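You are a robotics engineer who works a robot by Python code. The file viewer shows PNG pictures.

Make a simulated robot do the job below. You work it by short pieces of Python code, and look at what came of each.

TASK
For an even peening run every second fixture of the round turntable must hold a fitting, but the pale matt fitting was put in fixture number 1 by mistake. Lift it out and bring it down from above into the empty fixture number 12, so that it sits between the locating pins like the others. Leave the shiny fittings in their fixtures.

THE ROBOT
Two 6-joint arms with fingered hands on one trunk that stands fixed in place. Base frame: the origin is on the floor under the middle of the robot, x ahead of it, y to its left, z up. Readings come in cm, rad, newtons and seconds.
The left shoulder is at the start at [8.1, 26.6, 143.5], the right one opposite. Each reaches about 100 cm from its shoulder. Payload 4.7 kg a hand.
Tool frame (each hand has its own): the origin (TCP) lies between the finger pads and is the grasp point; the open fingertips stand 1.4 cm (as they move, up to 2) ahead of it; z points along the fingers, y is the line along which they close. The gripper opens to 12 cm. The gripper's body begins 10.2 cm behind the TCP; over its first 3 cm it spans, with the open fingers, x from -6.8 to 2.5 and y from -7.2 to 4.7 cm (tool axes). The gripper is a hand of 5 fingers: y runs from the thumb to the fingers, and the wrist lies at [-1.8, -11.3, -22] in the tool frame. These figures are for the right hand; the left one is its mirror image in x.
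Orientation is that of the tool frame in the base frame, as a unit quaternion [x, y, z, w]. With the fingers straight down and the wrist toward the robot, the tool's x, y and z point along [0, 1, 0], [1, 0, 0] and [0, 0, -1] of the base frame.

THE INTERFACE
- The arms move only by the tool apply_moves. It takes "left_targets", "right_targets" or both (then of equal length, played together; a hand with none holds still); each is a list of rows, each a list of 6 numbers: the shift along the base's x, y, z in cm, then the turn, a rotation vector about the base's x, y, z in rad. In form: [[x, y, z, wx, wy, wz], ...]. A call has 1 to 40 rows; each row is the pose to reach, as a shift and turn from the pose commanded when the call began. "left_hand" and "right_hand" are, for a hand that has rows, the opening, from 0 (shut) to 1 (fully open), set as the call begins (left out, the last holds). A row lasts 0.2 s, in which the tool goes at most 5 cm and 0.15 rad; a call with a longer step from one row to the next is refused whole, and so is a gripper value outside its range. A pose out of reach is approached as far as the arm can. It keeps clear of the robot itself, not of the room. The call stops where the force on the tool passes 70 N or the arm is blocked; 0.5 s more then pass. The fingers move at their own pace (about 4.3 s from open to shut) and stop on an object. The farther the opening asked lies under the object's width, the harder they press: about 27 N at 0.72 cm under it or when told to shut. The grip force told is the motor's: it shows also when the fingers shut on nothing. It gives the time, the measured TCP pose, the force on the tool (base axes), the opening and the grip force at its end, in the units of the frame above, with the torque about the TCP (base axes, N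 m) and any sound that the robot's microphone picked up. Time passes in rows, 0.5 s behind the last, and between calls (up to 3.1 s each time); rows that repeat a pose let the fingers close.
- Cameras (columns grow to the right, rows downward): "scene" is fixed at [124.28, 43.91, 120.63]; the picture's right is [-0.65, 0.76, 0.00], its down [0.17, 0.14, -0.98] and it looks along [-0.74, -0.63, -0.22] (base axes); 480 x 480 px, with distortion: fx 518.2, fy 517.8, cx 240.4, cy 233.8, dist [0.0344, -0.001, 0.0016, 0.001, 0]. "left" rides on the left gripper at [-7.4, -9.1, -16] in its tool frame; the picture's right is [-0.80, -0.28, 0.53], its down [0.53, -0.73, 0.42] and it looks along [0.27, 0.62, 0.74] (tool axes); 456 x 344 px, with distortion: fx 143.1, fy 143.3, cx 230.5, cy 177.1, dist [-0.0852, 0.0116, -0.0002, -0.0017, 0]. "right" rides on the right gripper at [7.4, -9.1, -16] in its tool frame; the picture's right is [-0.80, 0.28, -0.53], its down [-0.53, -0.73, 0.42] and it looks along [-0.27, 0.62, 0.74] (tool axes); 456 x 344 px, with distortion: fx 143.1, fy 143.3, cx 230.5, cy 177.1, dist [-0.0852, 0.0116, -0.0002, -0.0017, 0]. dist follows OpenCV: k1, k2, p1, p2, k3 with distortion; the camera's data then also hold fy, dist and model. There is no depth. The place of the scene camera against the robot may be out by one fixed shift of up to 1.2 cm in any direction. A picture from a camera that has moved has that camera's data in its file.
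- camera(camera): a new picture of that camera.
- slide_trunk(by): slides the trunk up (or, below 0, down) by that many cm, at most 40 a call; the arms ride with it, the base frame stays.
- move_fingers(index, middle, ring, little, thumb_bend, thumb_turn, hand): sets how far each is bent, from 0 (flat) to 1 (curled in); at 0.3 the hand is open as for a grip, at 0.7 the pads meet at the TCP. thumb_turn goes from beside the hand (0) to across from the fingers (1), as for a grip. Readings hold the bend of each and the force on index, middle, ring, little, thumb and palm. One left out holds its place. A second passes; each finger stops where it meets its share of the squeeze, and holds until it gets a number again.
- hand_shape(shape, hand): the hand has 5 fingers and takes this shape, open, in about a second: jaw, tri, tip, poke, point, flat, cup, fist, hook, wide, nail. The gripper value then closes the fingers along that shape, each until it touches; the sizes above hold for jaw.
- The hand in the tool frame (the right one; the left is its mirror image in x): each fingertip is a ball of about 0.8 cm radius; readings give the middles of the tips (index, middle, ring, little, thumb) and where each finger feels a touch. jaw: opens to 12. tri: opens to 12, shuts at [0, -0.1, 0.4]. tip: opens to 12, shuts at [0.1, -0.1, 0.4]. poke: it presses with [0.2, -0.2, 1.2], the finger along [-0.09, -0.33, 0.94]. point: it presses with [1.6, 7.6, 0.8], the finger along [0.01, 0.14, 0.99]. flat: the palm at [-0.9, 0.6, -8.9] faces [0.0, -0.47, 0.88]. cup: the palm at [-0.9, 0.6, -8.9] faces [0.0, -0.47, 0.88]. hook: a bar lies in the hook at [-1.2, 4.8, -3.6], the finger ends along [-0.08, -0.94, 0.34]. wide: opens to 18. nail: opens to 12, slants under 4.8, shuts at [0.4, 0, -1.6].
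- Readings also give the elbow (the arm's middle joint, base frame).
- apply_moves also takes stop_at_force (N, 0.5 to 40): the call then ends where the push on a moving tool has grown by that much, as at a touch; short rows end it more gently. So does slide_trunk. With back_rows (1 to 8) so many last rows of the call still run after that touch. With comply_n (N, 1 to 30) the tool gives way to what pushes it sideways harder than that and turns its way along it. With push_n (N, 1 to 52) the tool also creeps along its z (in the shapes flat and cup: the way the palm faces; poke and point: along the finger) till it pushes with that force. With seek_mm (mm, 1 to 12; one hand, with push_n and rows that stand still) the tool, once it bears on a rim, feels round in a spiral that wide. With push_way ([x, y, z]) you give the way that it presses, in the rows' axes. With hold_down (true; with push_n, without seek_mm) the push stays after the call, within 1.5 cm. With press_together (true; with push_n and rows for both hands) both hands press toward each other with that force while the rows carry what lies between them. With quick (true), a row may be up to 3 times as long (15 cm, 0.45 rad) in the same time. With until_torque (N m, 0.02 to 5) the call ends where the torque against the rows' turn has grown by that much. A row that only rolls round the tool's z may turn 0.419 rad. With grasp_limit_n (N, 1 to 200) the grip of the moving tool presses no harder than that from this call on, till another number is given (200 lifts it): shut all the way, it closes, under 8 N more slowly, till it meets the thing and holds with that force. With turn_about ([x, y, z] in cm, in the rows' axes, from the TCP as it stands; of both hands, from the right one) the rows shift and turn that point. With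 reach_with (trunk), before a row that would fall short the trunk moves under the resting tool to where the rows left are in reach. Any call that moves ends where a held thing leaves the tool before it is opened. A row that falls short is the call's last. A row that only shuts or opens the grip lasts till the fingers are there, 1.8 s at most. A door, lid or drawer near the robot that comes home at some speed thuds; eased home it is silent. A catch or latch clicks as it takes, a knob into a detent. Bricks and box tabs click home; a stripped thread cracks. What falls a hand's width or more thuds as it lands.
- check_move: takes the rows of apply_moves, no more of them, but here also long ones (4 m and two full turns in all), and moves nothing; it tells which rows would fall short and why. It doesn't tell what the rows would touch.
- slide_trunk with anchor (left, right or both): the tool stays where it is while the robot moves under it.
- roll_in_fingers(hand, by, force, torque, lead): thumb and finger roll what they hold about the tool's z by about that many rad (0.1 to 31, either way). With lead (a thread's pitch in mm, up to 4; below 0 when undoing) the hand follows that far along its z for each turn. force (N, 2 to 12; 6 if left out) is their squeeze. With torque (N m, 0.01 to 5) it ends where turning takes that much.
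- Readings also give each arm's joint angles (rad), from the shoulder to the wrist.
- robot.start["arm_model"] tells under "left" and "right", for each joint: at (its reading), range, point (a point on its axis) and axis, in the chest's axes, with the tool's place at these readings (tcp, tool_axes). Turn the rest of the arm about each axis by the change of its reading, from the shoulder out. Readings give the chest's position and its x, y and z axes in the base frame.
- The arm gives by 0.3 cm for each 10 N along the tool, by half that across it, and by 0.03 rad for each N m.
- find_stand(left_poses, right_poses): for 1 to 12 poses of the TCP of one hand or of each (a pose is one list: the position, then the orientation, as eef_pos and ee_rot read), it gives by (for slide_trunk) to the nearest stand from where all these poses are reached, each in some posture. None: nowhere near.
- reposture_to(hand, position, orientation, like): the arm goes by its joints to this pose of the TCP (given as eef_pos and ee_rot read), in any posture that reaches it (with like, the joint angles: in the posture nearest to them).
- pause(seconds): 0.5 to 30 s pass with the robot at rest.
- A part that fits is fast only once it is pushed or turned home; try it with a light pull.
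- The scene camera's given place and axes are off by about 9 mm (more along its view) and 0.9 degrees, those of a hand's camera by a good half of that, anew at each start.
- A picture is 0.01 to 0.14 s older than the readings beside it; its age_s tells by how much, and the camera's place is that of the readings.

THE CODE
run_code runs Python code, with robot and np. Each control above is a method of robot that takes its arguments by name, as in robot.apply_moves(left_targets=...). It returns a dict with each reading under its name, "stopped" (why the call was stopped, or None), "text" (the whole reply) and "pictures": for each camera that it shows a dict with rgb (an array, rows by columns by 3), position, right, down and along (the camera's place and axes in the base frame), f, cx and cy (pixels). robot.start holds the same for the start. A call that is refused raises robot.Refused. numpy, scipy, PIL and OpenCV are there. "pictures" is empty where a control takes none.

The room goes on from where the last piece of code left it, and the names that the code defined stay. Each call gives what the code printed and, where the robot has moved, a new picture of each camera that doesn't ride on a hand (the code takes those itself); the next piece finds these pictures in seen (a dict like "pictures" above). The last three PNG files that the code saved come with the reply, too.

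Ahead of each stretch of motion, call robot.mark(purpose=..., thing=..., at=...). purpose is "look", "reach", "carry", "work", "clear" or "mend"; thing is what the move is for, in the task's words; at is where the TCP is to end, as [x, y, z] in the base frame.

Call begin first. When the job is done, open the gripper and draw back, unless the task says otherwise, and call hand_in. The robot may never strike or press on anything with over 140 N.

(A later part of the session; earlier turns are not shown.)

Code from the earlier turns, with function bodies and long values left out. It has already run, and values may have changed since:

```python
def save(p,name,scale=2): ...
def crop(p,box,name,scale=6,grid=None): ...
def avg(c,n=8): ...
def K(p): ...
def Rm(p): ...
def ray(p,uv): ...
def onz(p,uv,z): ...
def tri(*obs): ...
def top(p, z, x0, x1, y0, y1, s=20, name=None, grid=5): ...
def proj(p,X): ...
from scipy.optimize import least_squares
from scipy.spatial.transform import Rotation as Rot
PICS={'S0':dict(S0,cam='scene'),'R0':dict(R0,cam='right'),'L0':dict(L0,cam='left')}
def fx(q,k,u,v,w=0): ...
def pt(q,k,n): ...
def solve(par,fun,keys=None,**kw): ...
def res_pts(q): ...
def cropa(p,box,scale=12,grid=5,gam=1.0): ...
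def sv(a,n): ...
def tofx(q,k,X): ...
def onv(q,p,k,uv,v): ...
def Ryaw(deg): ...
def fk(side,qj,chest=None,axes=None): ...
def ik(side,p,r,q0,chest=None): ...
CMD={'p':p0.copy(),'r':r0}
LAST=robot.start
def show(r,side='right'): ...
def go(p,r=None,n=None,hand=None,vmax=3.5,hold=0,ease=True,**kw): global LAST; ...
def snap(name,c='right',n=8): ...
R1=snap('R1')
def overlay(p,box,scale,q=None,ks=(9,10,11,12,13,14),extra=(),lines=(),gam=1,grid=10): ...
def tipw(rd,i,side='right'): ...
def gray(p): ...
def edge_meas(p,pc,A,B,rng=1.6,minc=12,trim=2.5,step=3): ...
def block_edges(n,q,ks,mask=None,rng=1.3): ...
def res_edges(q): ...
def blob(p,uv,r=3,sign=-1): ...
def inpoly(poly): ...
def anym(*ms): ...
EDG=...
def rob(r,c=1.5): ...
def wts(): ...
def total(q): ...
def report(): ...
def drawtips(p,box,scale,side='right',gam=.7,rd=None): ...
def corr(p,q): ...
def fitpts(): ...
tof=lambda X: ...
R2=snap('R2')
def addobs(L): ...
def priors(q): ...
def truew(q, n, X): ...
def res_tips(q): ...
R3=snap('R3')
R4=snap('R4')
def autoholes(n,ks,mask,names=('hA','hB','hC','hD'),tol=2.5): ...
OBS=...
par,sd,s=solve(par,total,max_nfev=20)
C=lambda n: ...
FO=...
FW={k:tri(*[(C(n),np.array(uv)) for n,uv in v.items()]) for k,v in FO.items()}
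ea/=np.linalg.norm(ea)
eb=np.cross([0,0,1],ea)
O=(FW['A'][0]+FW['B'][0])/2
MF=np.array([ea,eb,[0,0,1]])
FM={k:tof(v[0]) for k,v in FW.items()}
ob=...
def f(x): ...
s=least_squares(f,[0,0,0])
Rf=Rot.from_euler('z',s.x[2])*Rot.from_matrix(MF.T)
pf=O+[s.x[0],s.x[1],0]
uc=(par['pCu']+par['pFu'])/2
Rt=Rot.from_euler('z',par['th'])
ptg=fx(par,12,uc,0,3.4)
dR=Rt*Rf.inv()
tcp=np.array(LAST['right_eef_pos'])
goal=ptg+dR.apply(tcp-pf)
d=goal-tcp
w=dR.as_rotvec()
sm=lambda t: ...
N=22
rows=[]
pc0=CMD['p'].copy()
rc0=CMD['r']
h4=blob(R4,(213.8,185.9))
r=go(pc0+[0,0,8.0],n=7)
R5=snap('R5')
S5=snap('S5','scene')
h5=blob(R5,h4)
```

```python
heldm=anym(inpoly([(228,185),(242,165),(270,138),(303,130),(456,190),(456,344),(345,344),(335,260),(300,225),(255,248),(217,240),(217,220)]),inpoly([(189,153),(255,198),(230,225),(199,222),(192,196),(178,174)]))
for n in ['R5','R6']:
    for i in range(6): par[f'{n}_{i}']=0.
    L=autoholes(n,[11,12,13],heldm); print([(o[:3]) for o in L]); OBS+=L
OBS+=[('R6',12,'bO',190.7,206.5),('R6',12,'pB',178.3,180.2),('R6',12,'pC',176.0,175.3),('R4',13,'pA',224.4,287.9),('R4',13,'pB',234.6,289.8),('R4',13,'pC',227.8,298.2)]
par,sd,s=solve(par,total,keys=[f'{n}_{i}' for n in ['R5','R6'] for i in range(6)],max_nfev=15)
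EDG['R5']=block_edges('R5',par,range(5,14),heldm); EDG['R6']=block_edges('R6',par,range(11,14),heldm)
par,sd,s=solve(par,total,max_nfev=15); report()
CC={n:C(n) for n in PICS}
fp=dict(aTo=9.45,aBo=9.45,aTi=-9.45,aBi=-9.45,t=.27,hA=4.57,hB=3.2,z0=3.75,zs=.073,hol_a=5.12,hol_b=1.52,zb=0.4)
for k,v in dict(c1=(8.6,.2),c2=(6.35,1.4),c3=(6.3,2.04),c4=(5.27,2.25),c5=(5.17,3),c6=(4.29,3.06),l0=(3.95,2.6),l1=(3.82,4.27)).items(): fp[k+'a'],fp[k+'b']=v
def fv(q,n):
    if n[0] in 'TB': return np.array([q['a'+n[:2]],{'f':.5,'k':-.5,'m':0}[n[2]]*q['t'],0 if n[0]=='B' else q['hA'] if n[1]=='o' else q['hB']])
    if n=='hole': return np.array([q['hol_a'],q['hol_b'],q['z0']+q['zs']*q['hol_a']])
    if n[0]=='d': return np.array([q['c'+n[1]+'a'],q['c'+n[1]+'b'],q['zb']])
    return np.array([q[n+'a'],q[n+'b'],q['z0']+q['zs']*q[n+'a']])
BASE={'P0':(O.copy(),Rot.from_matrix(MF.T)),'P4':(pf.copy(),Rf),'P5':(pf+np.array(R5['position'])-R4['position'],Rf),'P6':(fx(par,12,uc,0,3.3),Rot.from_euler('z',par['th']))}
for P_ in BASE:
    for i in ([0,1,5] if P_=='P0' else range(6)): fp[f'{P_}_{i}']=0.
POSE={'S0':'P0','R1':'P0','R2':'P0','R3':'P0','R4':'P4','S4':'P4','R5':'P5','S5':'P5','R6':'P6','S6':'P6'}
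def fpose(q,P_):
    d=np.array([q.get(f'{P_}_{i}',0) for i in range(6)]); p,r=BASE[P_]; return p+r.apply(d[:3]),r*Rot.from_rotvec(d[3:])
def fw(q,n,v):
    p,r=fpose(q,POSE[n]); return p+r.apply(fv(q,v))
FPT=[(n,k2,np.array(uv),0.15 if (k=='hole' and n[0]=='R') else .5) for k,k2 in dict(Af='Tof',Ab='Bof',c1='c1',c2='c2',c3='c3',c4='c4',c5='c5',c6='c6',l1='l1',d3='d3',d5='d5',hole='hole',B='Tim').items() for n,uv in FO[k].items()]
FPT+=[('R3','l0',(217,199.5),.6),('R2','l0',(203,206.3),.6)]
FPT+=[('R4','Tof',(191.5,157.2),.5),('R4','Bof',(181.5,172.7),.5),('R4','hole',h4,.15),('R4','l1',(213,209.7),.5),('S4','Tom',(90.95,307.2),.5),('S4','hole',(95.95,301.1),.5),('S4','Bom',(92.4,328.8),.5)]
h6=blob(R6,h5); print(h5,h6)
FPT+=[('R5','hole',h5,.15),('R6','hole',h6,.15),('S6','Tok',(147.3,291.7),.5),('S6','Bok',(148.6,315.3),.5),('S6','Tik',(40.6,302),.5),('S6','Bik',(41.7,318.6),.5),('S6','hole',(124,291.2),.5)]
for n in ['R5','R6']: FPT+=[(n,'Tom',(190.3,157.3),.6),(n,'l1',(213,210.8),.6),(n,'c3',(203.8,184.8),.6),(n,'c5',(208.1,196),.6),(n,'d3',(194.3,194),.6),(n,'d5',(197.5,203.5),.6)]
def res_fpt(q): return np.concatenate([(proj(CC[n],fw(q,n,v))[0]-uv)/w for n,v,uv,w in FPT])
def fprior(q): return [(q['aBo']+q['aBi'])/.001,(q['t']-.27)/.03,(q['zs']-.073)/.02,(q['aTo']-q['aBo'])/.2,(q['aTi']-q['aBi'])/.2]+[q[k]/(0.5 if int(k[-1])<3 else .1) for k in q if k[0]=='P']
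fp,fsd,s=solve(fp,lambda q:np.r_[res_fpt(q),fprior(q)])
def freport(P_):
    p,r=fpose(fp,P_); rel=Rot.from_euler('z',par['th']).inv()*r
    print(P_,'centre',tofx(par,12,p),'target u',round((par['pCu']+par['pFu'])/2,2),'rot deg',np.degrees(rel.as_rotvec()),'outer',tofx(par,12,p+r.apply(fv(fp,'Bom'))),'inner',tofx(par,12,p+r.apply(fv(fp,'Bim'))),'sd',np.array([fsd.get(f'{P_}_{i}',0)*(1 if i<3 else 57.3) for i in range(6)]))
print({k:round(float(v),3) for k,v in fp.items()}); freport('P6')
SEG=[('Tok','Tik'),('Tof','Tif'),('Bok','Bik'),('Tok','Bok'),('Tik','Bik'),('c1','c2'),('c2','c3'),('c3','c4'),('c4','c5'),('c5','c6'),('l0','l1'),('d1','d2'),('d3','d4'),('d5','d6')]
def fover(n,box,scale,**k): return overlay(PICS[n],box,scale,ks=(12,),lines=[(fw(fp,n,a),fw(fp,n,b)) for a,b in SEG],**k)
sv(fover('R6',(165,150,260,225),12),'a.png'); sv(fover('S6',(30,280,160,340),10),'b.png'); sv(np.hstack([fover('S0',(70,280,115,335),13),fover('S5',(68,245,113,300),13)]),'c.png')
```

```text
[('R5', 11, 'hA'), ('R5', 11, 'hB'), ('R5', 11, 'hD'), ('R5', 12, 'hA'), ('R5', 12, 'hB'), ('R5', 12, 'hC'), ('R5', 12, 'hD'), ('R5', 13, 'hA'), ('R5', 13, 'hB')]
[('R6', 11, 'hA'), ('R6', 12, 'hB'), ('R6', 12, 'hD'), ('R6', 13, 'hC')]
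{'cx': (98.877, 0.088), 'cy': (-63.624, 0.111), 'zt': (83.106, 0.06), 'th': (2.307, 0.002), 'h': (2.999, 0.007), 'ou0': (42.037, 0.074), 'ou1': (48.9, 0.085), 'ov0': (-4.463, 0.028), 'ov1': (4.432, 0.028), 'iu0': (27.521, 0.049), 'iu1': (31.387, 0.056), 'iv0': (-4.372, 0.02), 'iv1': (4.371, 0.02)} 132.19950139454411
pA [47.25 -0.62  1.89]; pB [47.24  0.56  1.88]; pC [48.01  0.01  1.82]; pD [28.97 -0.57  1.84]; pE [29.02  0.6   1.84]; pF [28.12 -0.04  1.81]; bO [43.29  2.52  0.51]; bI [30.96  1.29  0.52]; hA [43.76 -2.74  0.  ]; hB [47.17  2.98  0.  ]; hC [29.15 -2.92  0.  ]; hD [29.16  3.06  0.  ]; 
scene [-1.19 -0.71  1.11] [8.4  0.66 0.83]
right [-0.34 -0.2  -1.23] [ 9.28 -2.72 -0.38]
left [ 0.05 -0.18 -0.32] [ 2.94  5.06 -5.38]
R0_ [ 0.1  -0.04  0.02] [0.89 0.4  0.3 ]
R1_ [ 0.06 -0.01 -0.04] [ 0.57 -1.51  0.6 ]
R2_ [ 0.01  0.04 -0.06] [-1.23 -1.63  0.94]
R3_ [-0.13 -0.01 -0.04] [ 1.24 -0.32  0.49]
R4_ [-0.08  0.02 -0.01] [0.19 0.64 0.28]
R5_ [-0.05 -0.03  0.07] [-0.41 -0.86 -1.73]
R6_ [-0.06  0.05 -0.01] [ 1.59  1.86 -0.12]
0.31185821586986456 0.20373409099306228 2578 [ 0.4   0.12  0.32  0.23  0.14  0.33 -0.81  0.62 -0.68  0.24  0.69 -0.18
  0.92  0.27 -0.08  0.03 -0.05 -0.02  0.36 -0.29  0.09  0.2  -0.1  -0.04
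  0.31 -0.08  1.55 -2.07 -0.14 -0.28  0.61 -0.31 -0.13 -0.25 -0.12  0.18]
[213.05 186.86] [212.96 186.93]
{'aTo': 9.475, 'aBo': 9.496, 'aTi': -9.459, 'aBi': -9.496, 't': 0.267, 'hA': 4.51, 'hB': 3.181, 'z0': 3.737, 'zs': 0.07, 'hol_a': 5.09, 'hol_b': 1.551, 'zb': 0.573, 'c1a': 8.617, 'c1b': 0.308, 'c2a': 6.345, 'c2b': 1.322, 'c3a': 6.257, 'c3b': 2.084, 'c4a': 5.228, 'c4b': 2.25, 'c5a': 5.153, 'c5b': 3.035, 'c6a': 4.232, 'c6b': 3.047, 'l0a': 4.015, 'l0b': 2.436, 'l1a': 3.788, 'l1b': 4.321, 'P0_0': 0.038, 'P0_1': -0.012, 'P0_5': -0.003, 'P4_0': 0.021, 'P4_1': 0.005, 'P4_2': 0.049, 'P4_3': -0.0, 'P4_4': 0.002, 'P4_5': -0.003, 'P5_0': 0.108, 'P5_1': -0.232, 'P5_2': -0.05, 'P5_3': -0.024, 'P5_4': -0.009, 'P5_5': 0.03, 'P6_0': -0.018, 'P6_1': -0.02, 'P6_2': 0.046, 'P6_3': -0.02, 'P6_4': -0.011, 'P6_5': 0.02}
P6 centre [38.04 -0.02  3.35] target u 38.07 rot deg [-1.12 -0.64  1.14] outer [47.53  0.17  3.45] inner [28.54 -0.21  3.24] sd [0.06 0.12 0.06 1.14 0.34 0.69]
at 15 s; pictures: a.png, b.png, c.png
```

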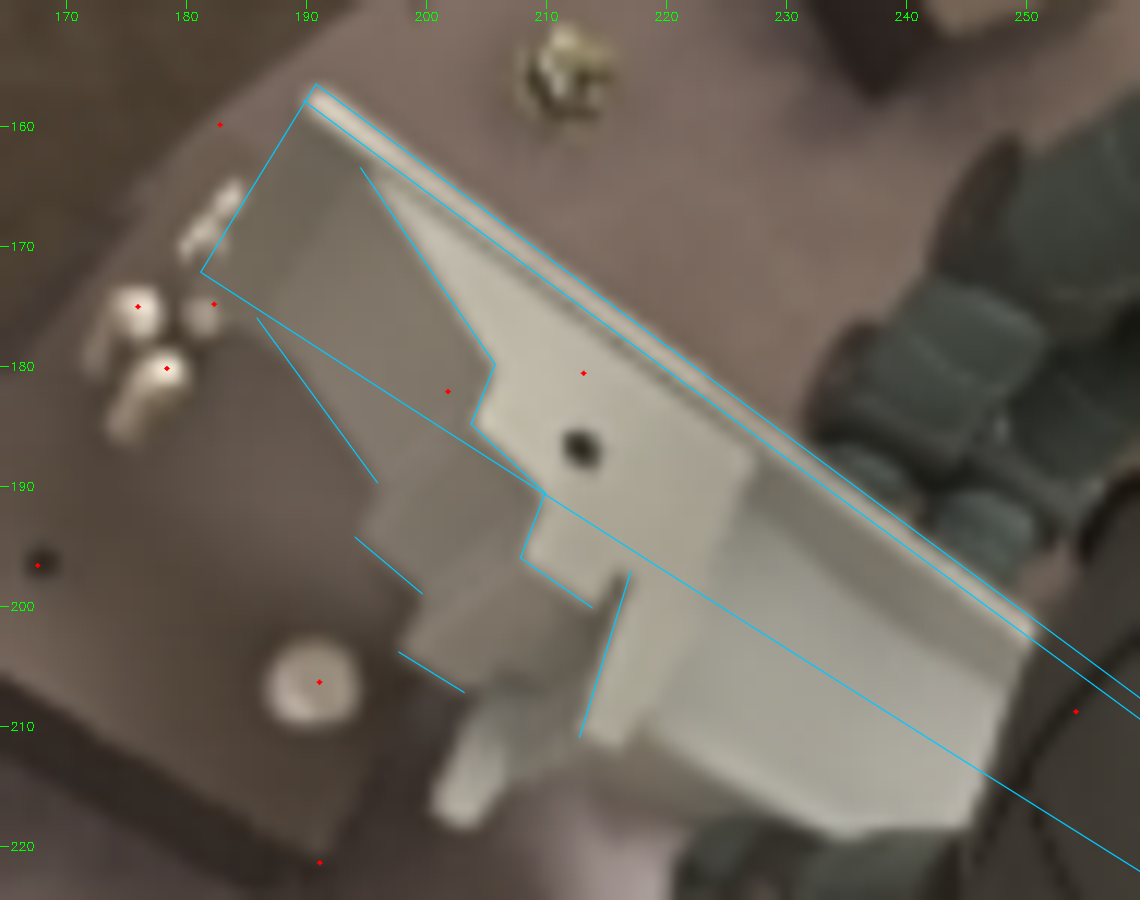

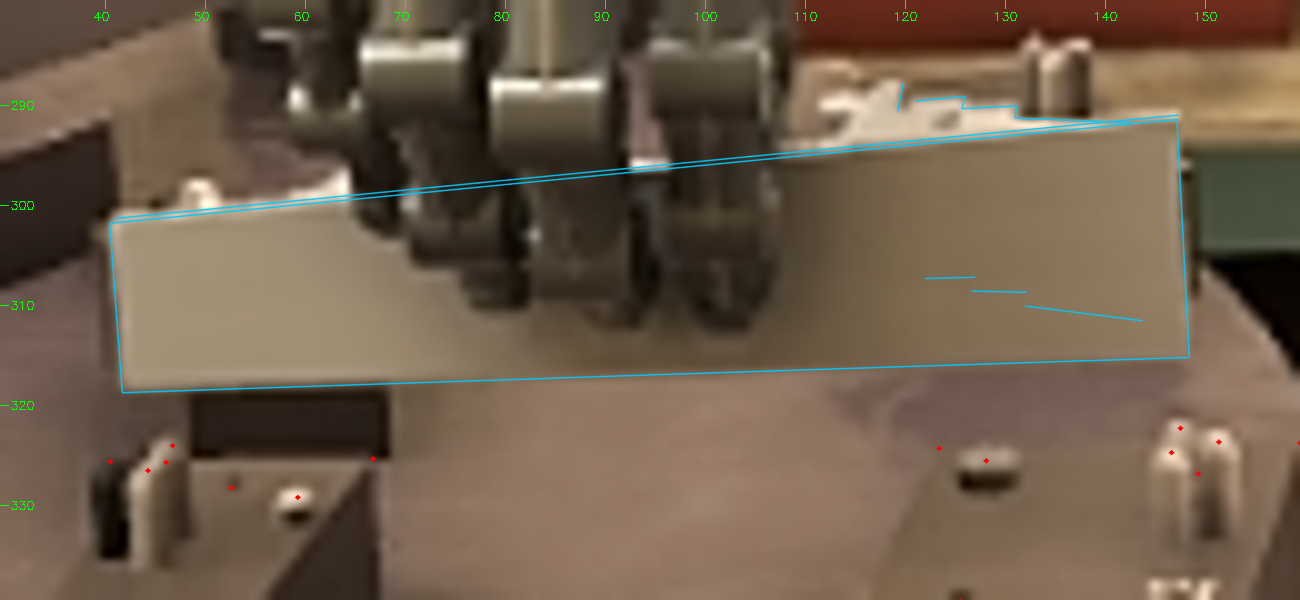

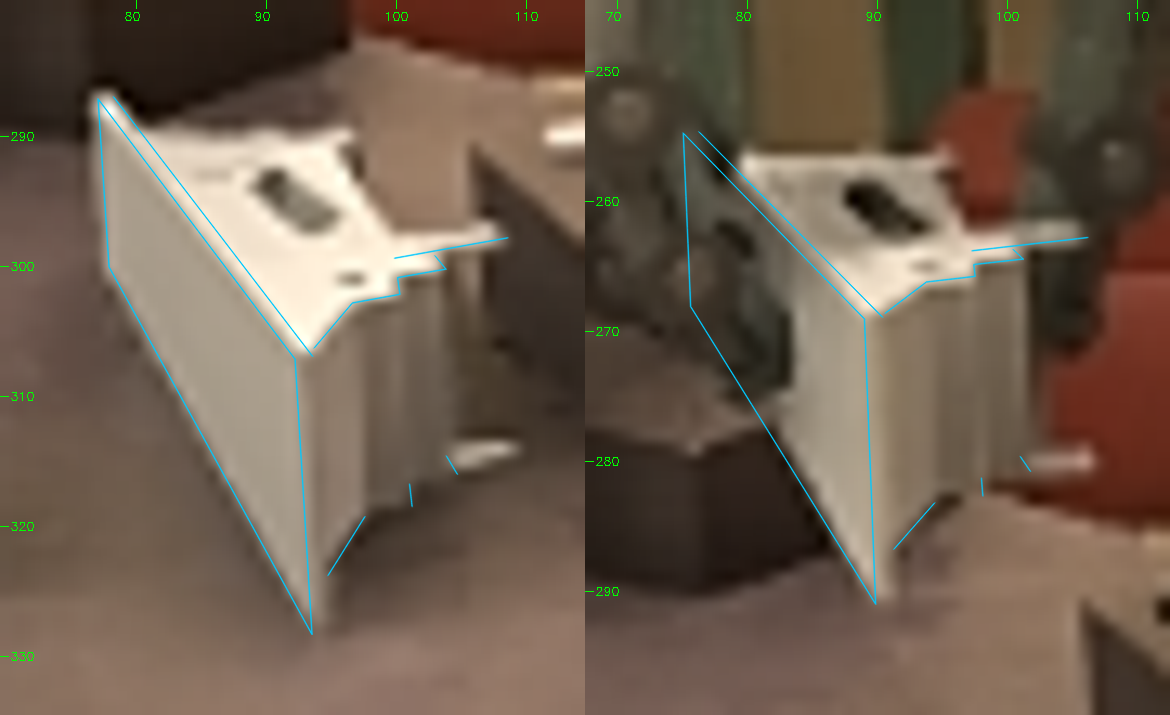

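```python
from scipy.special import erf
def ridge_meas(n,q,t0,t1,seg=5):
    p=PICS[n]; pc=CC[n]; g=gray(p); A,B=fw(q,n,'Tom'),fw(q,n,'Tim'); out=[]
    a,b=proj(pc,[A+(B-A)*t0,A+(B-A)*t1]); L=np.linalg.norm(b-a)
    for t in np.linspace(t0,t1,int(L/seg)+1):
        X=A+(B-A)*t; c,c2,ck=proj(pc,[X,X+(B-A)*.01,X+fw(q,n,'Tok')-A]); d=(c2-c)/np.linalg.norm(c2-c); nn=np.array([-d[1],d[0]])
        if (ck-c)@nn<0: nn=-nn
        hw=(ck-c)@nn
        Y,Xx=np.mgrid[int(c[1])-7:int(c[1])+8,int(c[0])-7:int(c[0])+8]; D=np.stack([Xx,Y],-1)-c; sa=D@d; sn=D@nn
        aa=9.5-19*t; lo=-(hw+1.0) if 2.6<aa<9 or aa<-2.5 else -(hw+2)
        m=(abs(sa)<seg/2+.5)&(sn>lo)&(sn<hw+2); Z=g[Y,Xx][m]; sn=sn[m]; sa=sa[m]; best=None
        for off in np.arange(-1,1.01,.02):
            e1=.5+.5*erf((sn-off+hw)/(SIG*1.414)); e2=.5+.5*erf((sn-off-hw)/(SIG*1.414)); M=np.c_[1-e1,e1-e2,e2,e2*sa]
            co=np.linalg.lstsq(M,Z,rcond=None)[0]; e=np.std(M@co-Z)
            if best is None or e<best[0]: best=(e,off,co)
        e,off,co=best
        if abs(off)<.95 and co[1]-co[0]>20 and e<6: out.append((t,c+off*nn,nn,e,off))
    return out
for SIG in (.4,.5,.6,.7,.8): print(SIG,np.mean([x[3] for x in ridge_meas('R6',fp,.03,.49)]))
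SIG=.55
def mk(n,a,b,m,w): return (n,a,b,np.array([x[0] for x in m]),np.array([x[1] for x in m]),np.array([x[2] for x in m]),w)
def fedges(n,q):
    p=PICS[n];pc=CC[n];E=[]
    def add(a,b,w=.25,ok=lambda x:True,trim=1.8,minc=8,rng=1.2,step=2.5):
        m=[x for x in edge_meas(p,pc,fw(q,n,a),fw(q,n,b),rng,minc,trim,step) if ok(x)]
        if m: E.append(mk(n,a,b,m,w))
    if n[0]=='R':
        m=ridge_meas(n,q,.03,{'R1':.95,'R2':.7}.get(n,.49))
        if m: E.append(mk(n,'Tom','Tim',m,.12))
        add('c1','c2',ok=lambda x:x[0]>.25)
        for a,b in [('c2','c3'),('c3','c4'),('c4','c5'),('c5','c6')]: add(a,b)
        add('l0','l1',ok=lambda x:x[0]>.3)
        for a,b in [('d1','d2'),('d3','d4'),('d5','d6'),('d4','d5')]: add(a,b,.3,minc=6)
        if n in('R1','R2','R3','R4'): add('Tof','Bof',.4)
    elif n=='S0':
        add('Tok','Tik',.3);add('Bok','Bik',.3);add('Tik','Bik',.3)
    elif n in('S4','S5'):
        add('Tok','Tik',.3,lambda x:x[0]<.4);add('Bok','Bik',.3,lambda x:x[0]<.5)
    else:
        add('Tok','Tik',.3,lambda x:x[0]<.34 or x[0]>.8);add('Bok','Bik',.25,minc=5);add('Tik','Bik',.25);add('Tok','Bok',.25,minc=5)
    return E
def res_fe(q):
    out=[]
    for n,E in FE.items():
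        p,r=fpose(q,POSE[n]); R=r.as_matrix()
        for _,a,b,t,uv,nn,w in E:
            X=p+(fv(q,a)*(1-t[:,None])+fv(q,b)*t[:,None])@R.T; out.append(((proj(CC[n],X)-uv)*nn).sum(1)/w)
    return np.concatenate(out)
def incam(q,n):
    p,r=fpose(q,POSE[n]); R=Rm(CC[n]); return R@(p-CC[n]['position']),Rot.from_matrix(R)*r
TIES=[('R5','R6')]
def res_tie(q):
    out=[]
    for a,b in TIES:
        p1,r1=incam(q,a);p2,r2=incam(q,b); out+=list((p1-p2)/.03)+list((r1*r2.inv()).as_rotvec()/.004)
    return out
ftotal=lambda q:np.r_[rob(res_fpt(q),2),rob(res_fe(q),2),res_tie(q),fprior(q)]
for it in range(2):
    FE={n:fedges(n,fp) for n in POSE}
    fp,fsd,s=solve(fp,ftotal,max_nfev=20); freport('P6')
print({k:round(float(v),3) for k,v in fp.items()})
for n in ['R1','R2','R3','R4','R5','R6']: print(n,np.array([x[4] for x in ridge_meas(n,fp,.03,{'R1':.95,'R2':.7}.get(n,.49))]))
for n in ['R6','S6','S0','S5']:
  for _,a,b,t,uv,nn,w in FE[n]:
    X=fw(fp,n,a)*(1-t[:,None])+fw(fp,n,b)*t[:,None]; print(n,a,b,((proj(CC[n],X)-uv)*nn).sum(1))
```

```text
0.4 4.0809543455994435
0.5 3.7554278694987717
0.6 3.795299909741616
0.7 4.0163297860680105
0.8 4.557826215134281
P6 centre [38.02  0.04  3.33] target u 38.07 rot deg [-0.96 -0.57  0.91] outer [47.53  0.2   3.43] inner [28.52 -0.11  3.24] sd [0.02 0.02 0.01 0.27 0.08 0.11]
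P6 centre [38.02  0.05  3.34] target u 38.07 rot deg [-1.05 -0.57  0.89] outer [47.53  0.19  3.43] inner [28.52 -0.1   3.24] sd [0.02 0.02 0.01 0.27 0.08 0.11]
{'aTo': 9.479, 'aBo': 9.508, 'aTi': -9.513, 'aBi': -9.508, 't': 0.281, 'hA': 4.569, 'hB': 3.211, 'z0': 3.76, 'zs': 0.067, 'hol_a': 5.088, 'hol_b': 1.529, 'zb': 0.604, 'c1a': 8.604, 'c1b': 0.261, 'c2a': 6.337, 'c2b': 1.302, 'c3a': 6.253, 'c3b': 2.033, 'c4a': 5.224, 'c4b': 2.22, 'c5a': 5.151, 'c5b': 3.001, 'c6a': 4.232, 'c6b': 3.011, 'l0a': 4.014, 'l0b': 2.425, 'l1a': 3.809, 'l1b': 4.306, 'P0_0': 0.048, 'P0_1': -0.009, 'P0_5': 0.0, 'P4_0': 0.034, 'P4_1': 0.04, 'P4_2': 0.006, 'P4_3': 0.001, 'P4_4': 0.0, 'P4_5': -0.006, 'P5_0': 0.062, 'P5_1': -0.109, 'P5_2': -0.0, 'P5_3': -0.019, 'P5_4': -0.004, 'P5_5': 0.018, 'P6_0': -0.031, 'P6_1': 0.046, 'P6_2': 0.037, 'P6_3': -0.018, 'P6_4': -0.01, 'P6_5': 0.015}
R1 [ 0.62  0.06  0.06 -0.2 ]
R2 [-0.14 -0.02  0.02  0.06  0.08  0.1   0.04 -0.04 -0.08 -0.06 -0.1  -0.06
 -0.02]
R3 [-0.04  0.06 -0.04  0.04  0.1   0.08  0.1   0.1  -0.08 -0.12 -0.08 -0.14]
R4 [-0.14 -0.02  0.16  0.12  0.16  0.18 -0.06 -0.08]
R5 [-0.12 -0.14  0.24  0.26  0.1  -0.14 -0.14]
R6 [-0.12 -0.02 -0.02 -0.06 -0.02  0.06  0.06 -0.02 -0.1  -0.12 -0.06]
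R6 Tom Tim [ 0.11  0.01  0.01  0.05  0.01 -0.07 -0.07  0.01  0.09  0.11  0.05]
R6 c1 c2 [ 0.14  0.12  0.05 -0.03 -0.08]
R6 c2 c3 [0.14 0.22]
R6 c3 c4 [0.08 0.09 0.02]
R6 c4 c5 [0.04 0.18]
R6 c5 c6 [ 0.07 -0.  ]
R6 l0 l1 [ 0.12  0.01 -0.    0.02]
R6 d1 d2 [-0.77  0.08  0.2   0.17  0.15  0.05]
R6 d3 d4 [ 0.08 -0.05]
R6 d5 d6 [-0.07  0.01]
R6 d4 d5 [0.11 0.12]
S6 Tok Tik [ 0.25 -0.86 -0.75 -0.95  0.09  0.2   0.2   0.12 -0.    0.04  0.03  0.17
 -0.78 -0.68 -0.93  0.46 -0.53 -0.56 -0.72]
S6 Bok Bik [ 0.09  0.04  0.01 -0.09 -0.14 -0.15 -0.14 -0.09  0.12  0.27  0.03  0.06
  0.02 -0.   -0.03 -0.02  0.07  0.11  0.    0.06  0.13  0.16  0.15  0.16
  0.2  -0.13 -0.16 -0.15 -0.11 -0.03 -0.01  0.07  0.1   0.06  0.08  0.1
  0.06 -0.01 -0.06]
S6 Tik Bik [-0.05 -0.11 -0.01  0.2   0.06 -0.05]
S6 Tok Bok [0.23 0.19 0.03 0.01 0.33 0.36 0.28 0.31 0.19]
S0 Tok Tik [-0.28 -0.21 -0.15 -0.05  0.01  0.04  0.11  0.24]
S0 Bok Bik [-0.05 -0.07 -0.05 -0.07  0.06  0.08  0.05  0.04  0.1   0.18  0.1   0.17]
S0 Tik Bik [-0.24 -0.4  -0.41 -0.14 -0.16]
S5 Tok Tik [-0.07  0.05  0.27]
S5 Bok Bik [ 0.01  0.08  0.06 -0.06 -0.03]
at 15 s; pictures: none, as the robot has not moved
```

```python
def pinlines(n,k,names,dia=.7):
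    pc=CC[n]; L=[]
    for nm in names:
        X=pt(par,k,nm); d=X-pc['position']; s_=np.cross(d,[0,0,1]); s_*=dia/2/np.linalg.norm(s_)
        for sg in (1,-1): L.append((X+sg*s_-[0,0,.3],X+sg*s_-[0,0,par[nm+'w']]))
    return L
sv(np.vstack([np.hstack([overlay(PICS['S0'],(34,316,58,340),20,ks=(),lines=pinlines('S0',12,['pD','pF']),gam=.7),overlay(PICS['S0'],(138,316,162,340),20,ks=(),lines=pinlines('S0',12,['pA','pC']))]),
np.hstack([overlay(PICS['S0'],(36,292,60,316),20,ks=(),lines=pinlines('S0',13,['pD','pF']),gam=.7),overlay(R4,(205,272,245,312),12,ks=(),lines=pinlines('R4',13,['pA','pB','pC']))])]),'c.png')
UC=38.09
def correction(P_,w,du=0,dv=0):
    p,r=fpose(fp,P_); dR=Rot.from_euler('z',par['th'])*r.inv(); tcp=np.array(LAST['right_eef_pos'])
    return fx(par,12,UC+du,dv,w)+dR.apply(tcp-p)-tcp,dR
dp,dR=correction('P6',2.25); print(dp,np.degrees(dR.as_rotvec()))
robot.mark(purpose='carry',thing='pale matt fitting',at=list(np.array(LAST['right_eef_pos'])+dp-[0,0,2.25]))
r=go(CMD['p']+dp,dR*CMD['r'],n=4)
def measure(i,prev,w0,occl=False):
    global par,fp,fsd
    Rn,Sn,Pn=f'R{i}',f'S{i}',f'P{i}'
    for j in range(6): par[f'{Rn}_{j}']=par[f'R{prev}_{j}']
    OBS[:]=[o for o in OBS if o[0]!=Rn]+autoholes(Rn,[11,12,13],heldm)
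    keys=[f'{Rn}_{j}' for j in range(6)]
    par,_,s=solve(par,total,keys=keys,max_nfev=10)
    EDG[Rn]=block_edges(Rn,par,range(11,14),heldm)
    par,_,s=solve(par,total,keys=keys,max_nfev=10); print([round(par[k],4) for k in keys])
    CC[Rn]=C(Rn);CC[Sn]=C(Sn)
    p1,r1=incam(fp,f'R{prev}'); R=Rm(CC[Rn]); BASE[Pn]=(CC[Rn]['position']+R.T@p1,Rot.from_matrix(R.T)*r1)
    POSE[Rn]=POSE[Sn]=Pn
    keys=[f'{Pn}_{j}' for j in range(6)]
    for k in keys: fp[k]=0.
    print('by hand camera pose only:'); freport(Pn)
    h=blob(PICS[Rn],proj(CC[Rn],fw(fp,Rn,'hole'))[0]); print('hole',h)
    FPT[:]=[o for o in FPT if o[0]!=Rn]+[(Rn,'hole',h,.15)]
    for it in range(2):
        for n in (Rn,Sn): FE[n]=fedges(n,fp)
        fp,fsd,s=solve(fp,ftotal,keys=keys,max_nfev=15)
    freport(Pn)
R7=snap('R7',n=16); S7=snap('S7','scene',16)
measure(7,6,2.25)
sv(fover('R7',(165,150,260,225),12),'a.png'); sv(cropa(S7,(30,285,160,345),10),'b.png')
```

```text
[-0.01  0.15 -1.06] [-1.13  0.39 -0.89]
t 16.4 stopped None
  eef_pos [71.84, -35.92, 87.74]
  ee_rot [0.389, 0.921, -0.012, 0.001]
  force [0.2, 0.9, -3.0]
  torque [0.0, 0.02, -0.01]
  grip_width 3.05
  grasp_force 15.1
  finger forces [7.1, 3.4, 3.3, 0.1, 13.7, 0.1]
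  fingertips [[0.67, 2.3, 0.35], [-1.17, 2.38, 0.44], [-3.19, 2.15, 0.06], [-4.99, 2.22, -1.5], [-0.01, -2.5, 0.34]]
  chest [0.7, -0.03, 143.08]
[np.float64(0.0724), np.float64(0.061), np.float64(-0.028), np.float64(0.0028), np.float64(0.0004), np.float64(0.0001)]
by hand camera pose only:
P7 centre [38.08  0.    2.21] target u 38.07 rot deg [0.07 0.4  0.44] outer [47.59  0.07  2.15] inner [28.57 -0.07  2.28] sd [0. 0. 0. 0. 0. 0.]
hole [212.97 186.93]
P7 centre [38.06  0.01  2.24] target u 38.07 rot deg [-0.09  0.52  0.37] outer [47.57  0.07  2.16] inner [28.55 -0.05  2.33] sd [0.01 0.02 0.01 0.26 0.07 0.1 ]
at 16 s; pictures: scene, c.png, a.png, b.png
```

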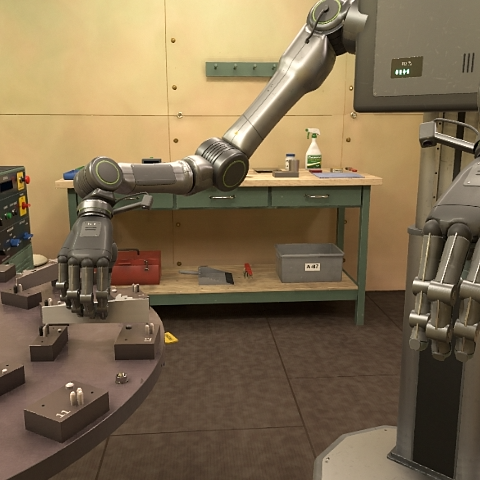

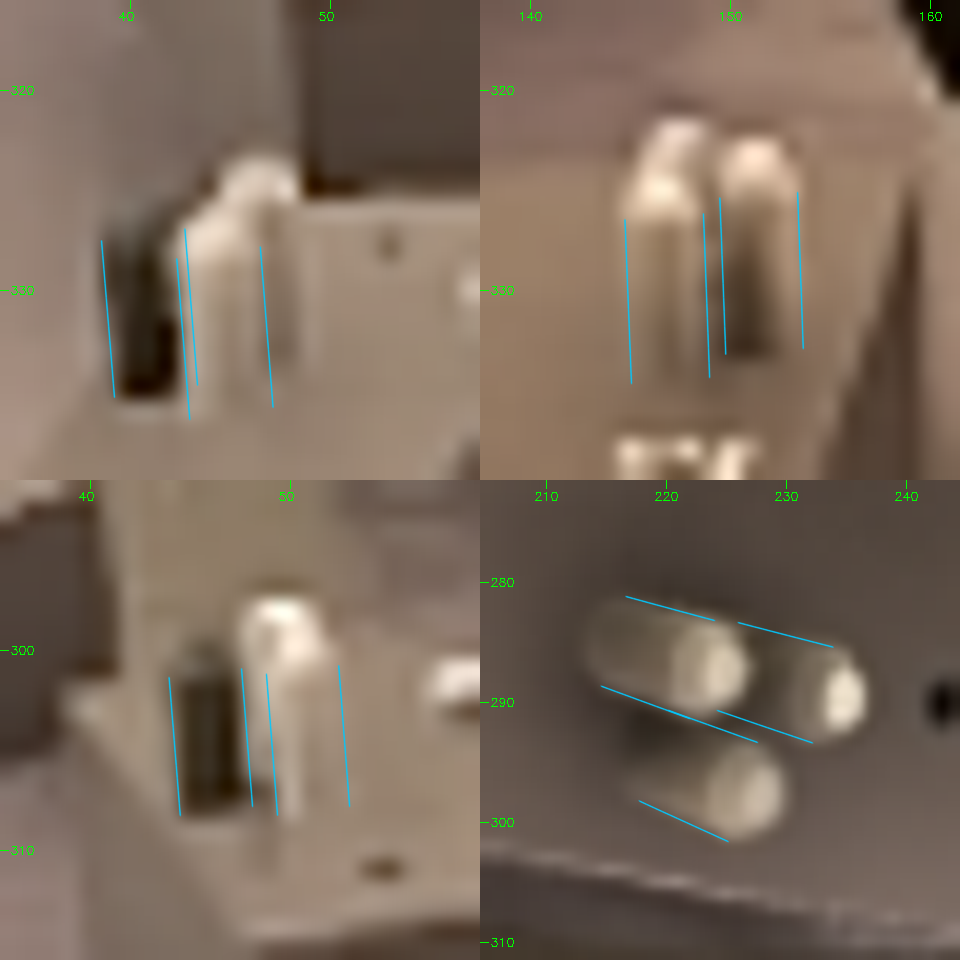

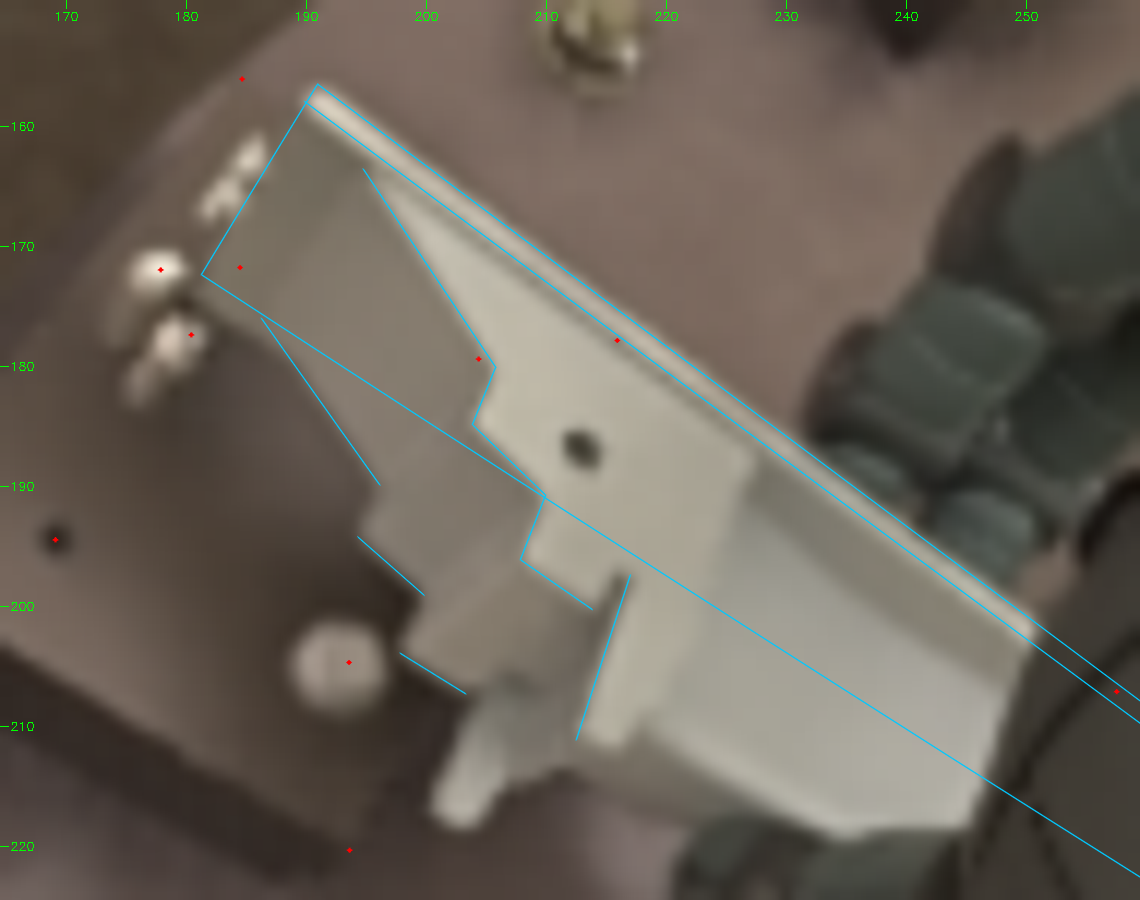

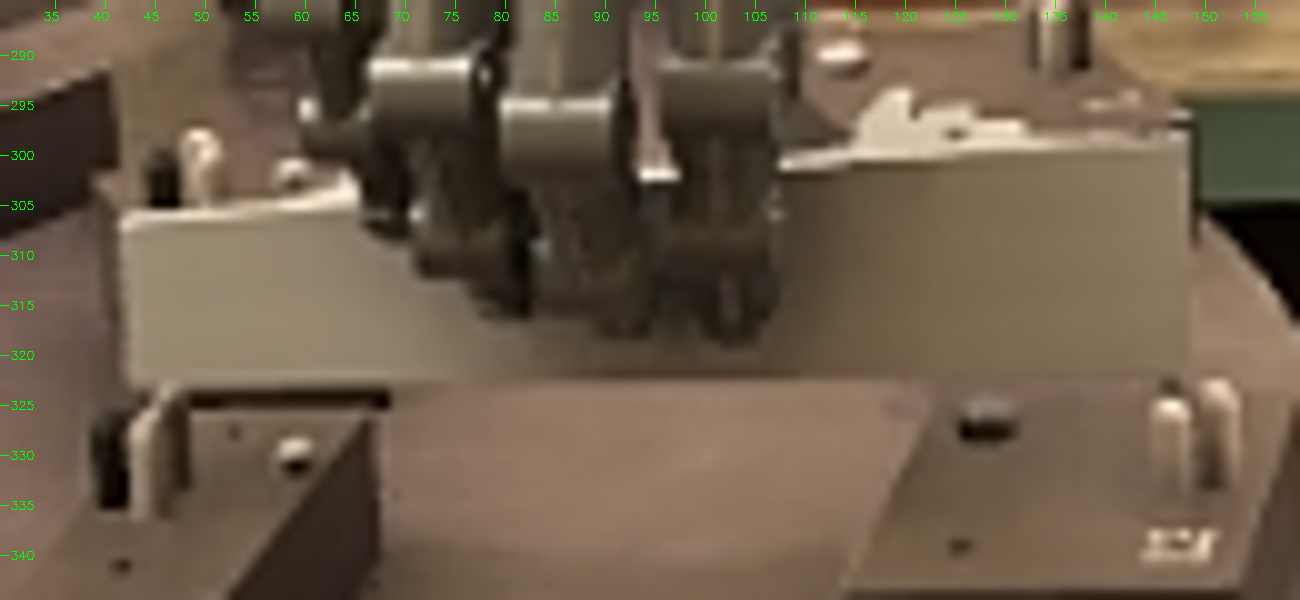

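```python
p,r_=fpose(fp,'P7'); tcp=np.array(LAST['right_eef_pos']); Rz=Rot.from_euler('z',par['th'])
dR=Rot.from_rotvec(Rz.apply(np.radians([0,-0.25,-0.35])))
dp=fx(par,12,38.07,0,1.25)+dR.apply(tcp-p)-tcp; w=dR.as_rotvec(); print(dp,w)
N=7; rows=[[dp[0]*min(1,i/2),dp[1]*min(1,i/2),dp[2]*i/N]+list(w*min(1,i/2)) for i in range(1,N+1)]
robot.mark(purpose='carry',thing='pale matt fitting',at=list(tcp+dp-[0,0,1.25]))
LAST=robot.apply_moves(right_targets=rows,stop_at_force=2.5); show(LAST)
if LAST['stopped']: CMD['p']=np.array(LAST['right_eef_pos']); CMD['r']=Rot.from_quat(LAST['right_ee_rot'])
else: CMD['p']=CMD['p']+dp; CMD['r']=dR*CMD['r']
R8=snap('R8',n=16); S8=snap('S8','scene',16)
measure(8,7,1.25)
sv(fover('R8',(165,150,260,225),12),'a.png'); sv(cropa(S8,(30,285,160,345),10),'b.png')
```

```text
[ 0.01  0.02 -0.99] [ 0.    0.   -0.01]
t 18.2 stopped None
  eef_pos [71.71, -35.87, 86.78]
  ee_rot [0.394, 0.919, -0.011, 0.0]
  force [0.5, 0.0, -3.1]
  torque [-0.01, -0.01, 0.03]
  grip_width 3.05
  grasp_force 15.3
  finger forces [7.1, 3.4, 3.3, 0.1, 13.8, 0.0]
  fingertips [[0.67, 2.3, 0.35], [-1.17, 2.38, 0.44], [-3.19, 2.15, 0.06], [-4.99, 2.22, -1.5], [-0.01, -2.5, 0.34]]
  chest [0.7, -0.03, 143.08]
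[np.float64(0.0081), np.float64(0.0353), np.float64(0.0121), np.float64(0.0004), np.float64(-0.0006), np.float64(-0.0016)]
by hand camera pose only:
P8 centre [38.14  0.01  1.33] target u 38.07 rot deg [-0.03  0.45 -0.13] outer [47.65 -0.02  1.25] inner [28.64  0.03  1.4 ] sd [0. 0. 0. 0. 0. 0.]
hole [212.97 186.94]
P8 centre [38.14  0.01  1.33] target u 38.07 rot deg [-0.13  0.44 -0.15] outer [47.64 -0.02  1.26] inner [28.63  0.03  1.41] sd [0.01 0.02 0.01 0.26 0.07 0.1 ]
at 18 s; pictures: scene, a.png, b.png
```

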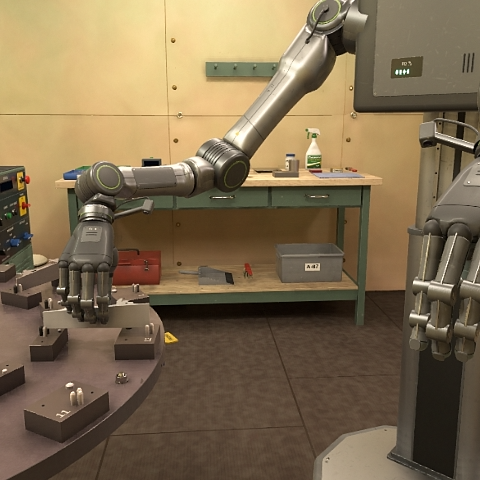

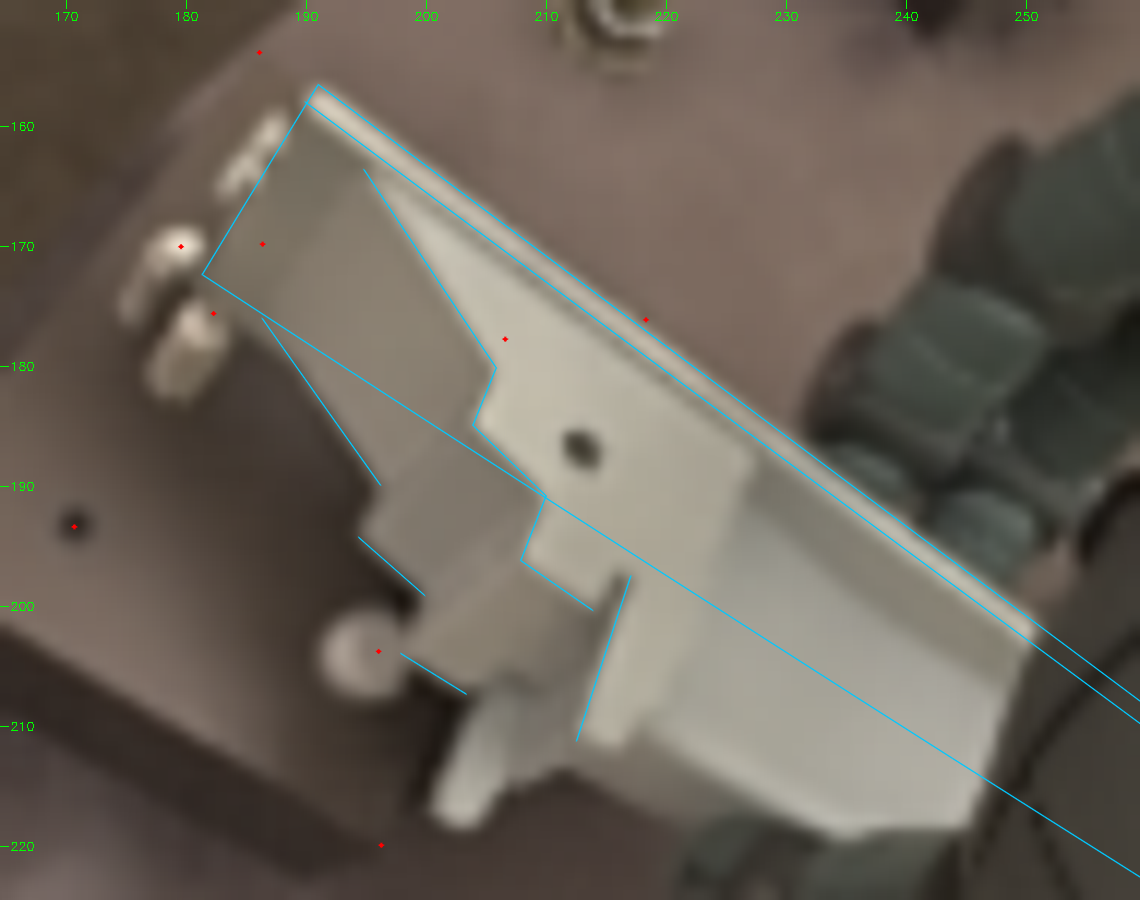

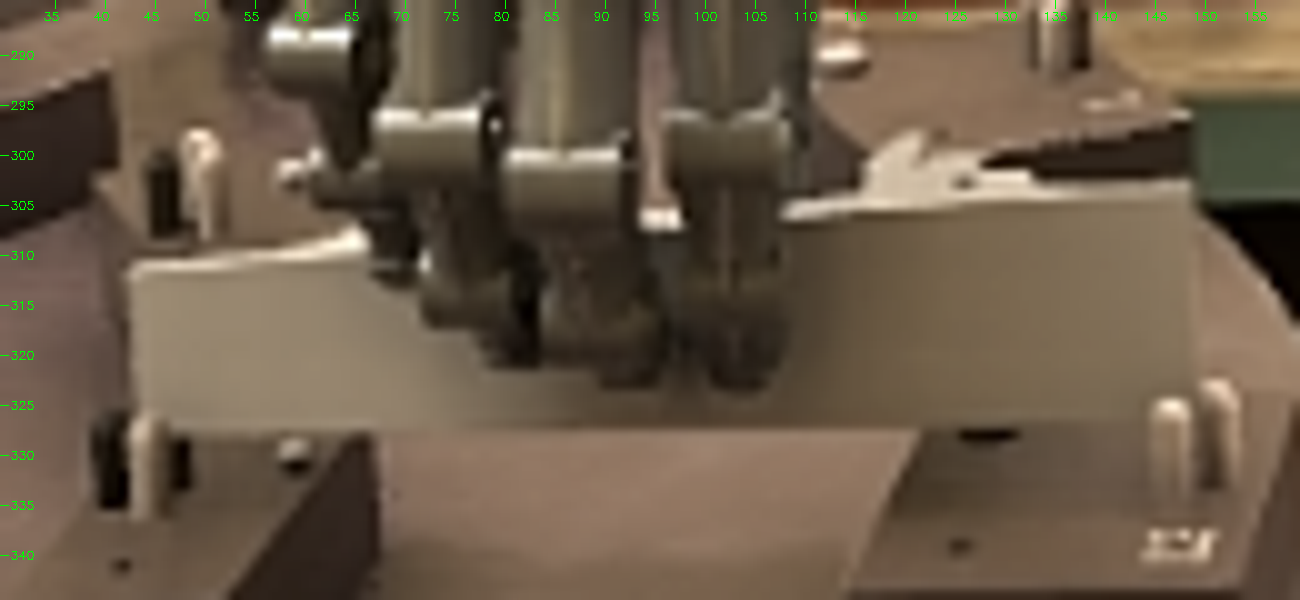

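```python
dp=Rz.apply([-0.06,0,-1.45])
robot.mark(purpose='carry',thing='pale matt fitting',at=list(np.array(LAST['right_eef_pos'])+dp))
r=go(CMD['p']+dp,n=8,stop_at_force=4.5)
R9=snap('R9',n=16); S9=snap('S9','scene',16)
measure(9,8,0)
sv(fover('R9',(165,150,260,225),12),'a.png'); sv(cropa(S9,(30,290,160,350),10),'b.png')
```

```text
t 20.0 stopped None
  eef_pos [71.83, -35.79, 85.63]
  ee_rot [0.393, 0.919, -0.009, 0.0]
  force [-0.4, -0.5, 1.4]
  torque [0.04, 0.01, -0.03]
  grip_width 3.03
  grasp_force 14.4
  finger forces [6.3, 3.4, 2.8, 0.0, 13.8, 0.0]
  fingertips [[0.68, 2.33, 0.49], [-1.17, 2.38, 0.44], [-3.19, 2.15, 0.06], [-4.99, 2.22, -1.5], [-0.01, -2.5, 0.34]]
  chest [0.63, -0.12, 143.16]
[np.float64(-0.093), np.float64(0.1365), np.float64(0.0726), np.float64(0.0019), np.float64(0.0007), np.float64(-0.0006)]
by hand camera pose only:
P9 centre [38.1  -0.05  0.12] target u 38.07 rot deg [-0.7   0.32 -0.11] outer [47.61 -0.07  0.07] inner [28.6  -0.03  0.17] sd [0. 0. 0. 0. 0. 0.]
hole [213.33 186.73]
P9 centre [38.08 -0.06  0.1 ] target u 38.07 rot deg [-0.54  0.06 -0.39] outer [47.59 -0.13  0.09] inner [28.57  0.    0.1 ] sd [0.01 0.02 0.01 0.27 0.07 0.1 ]
at 20 s; pictures: scene, a.png, b.png
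```

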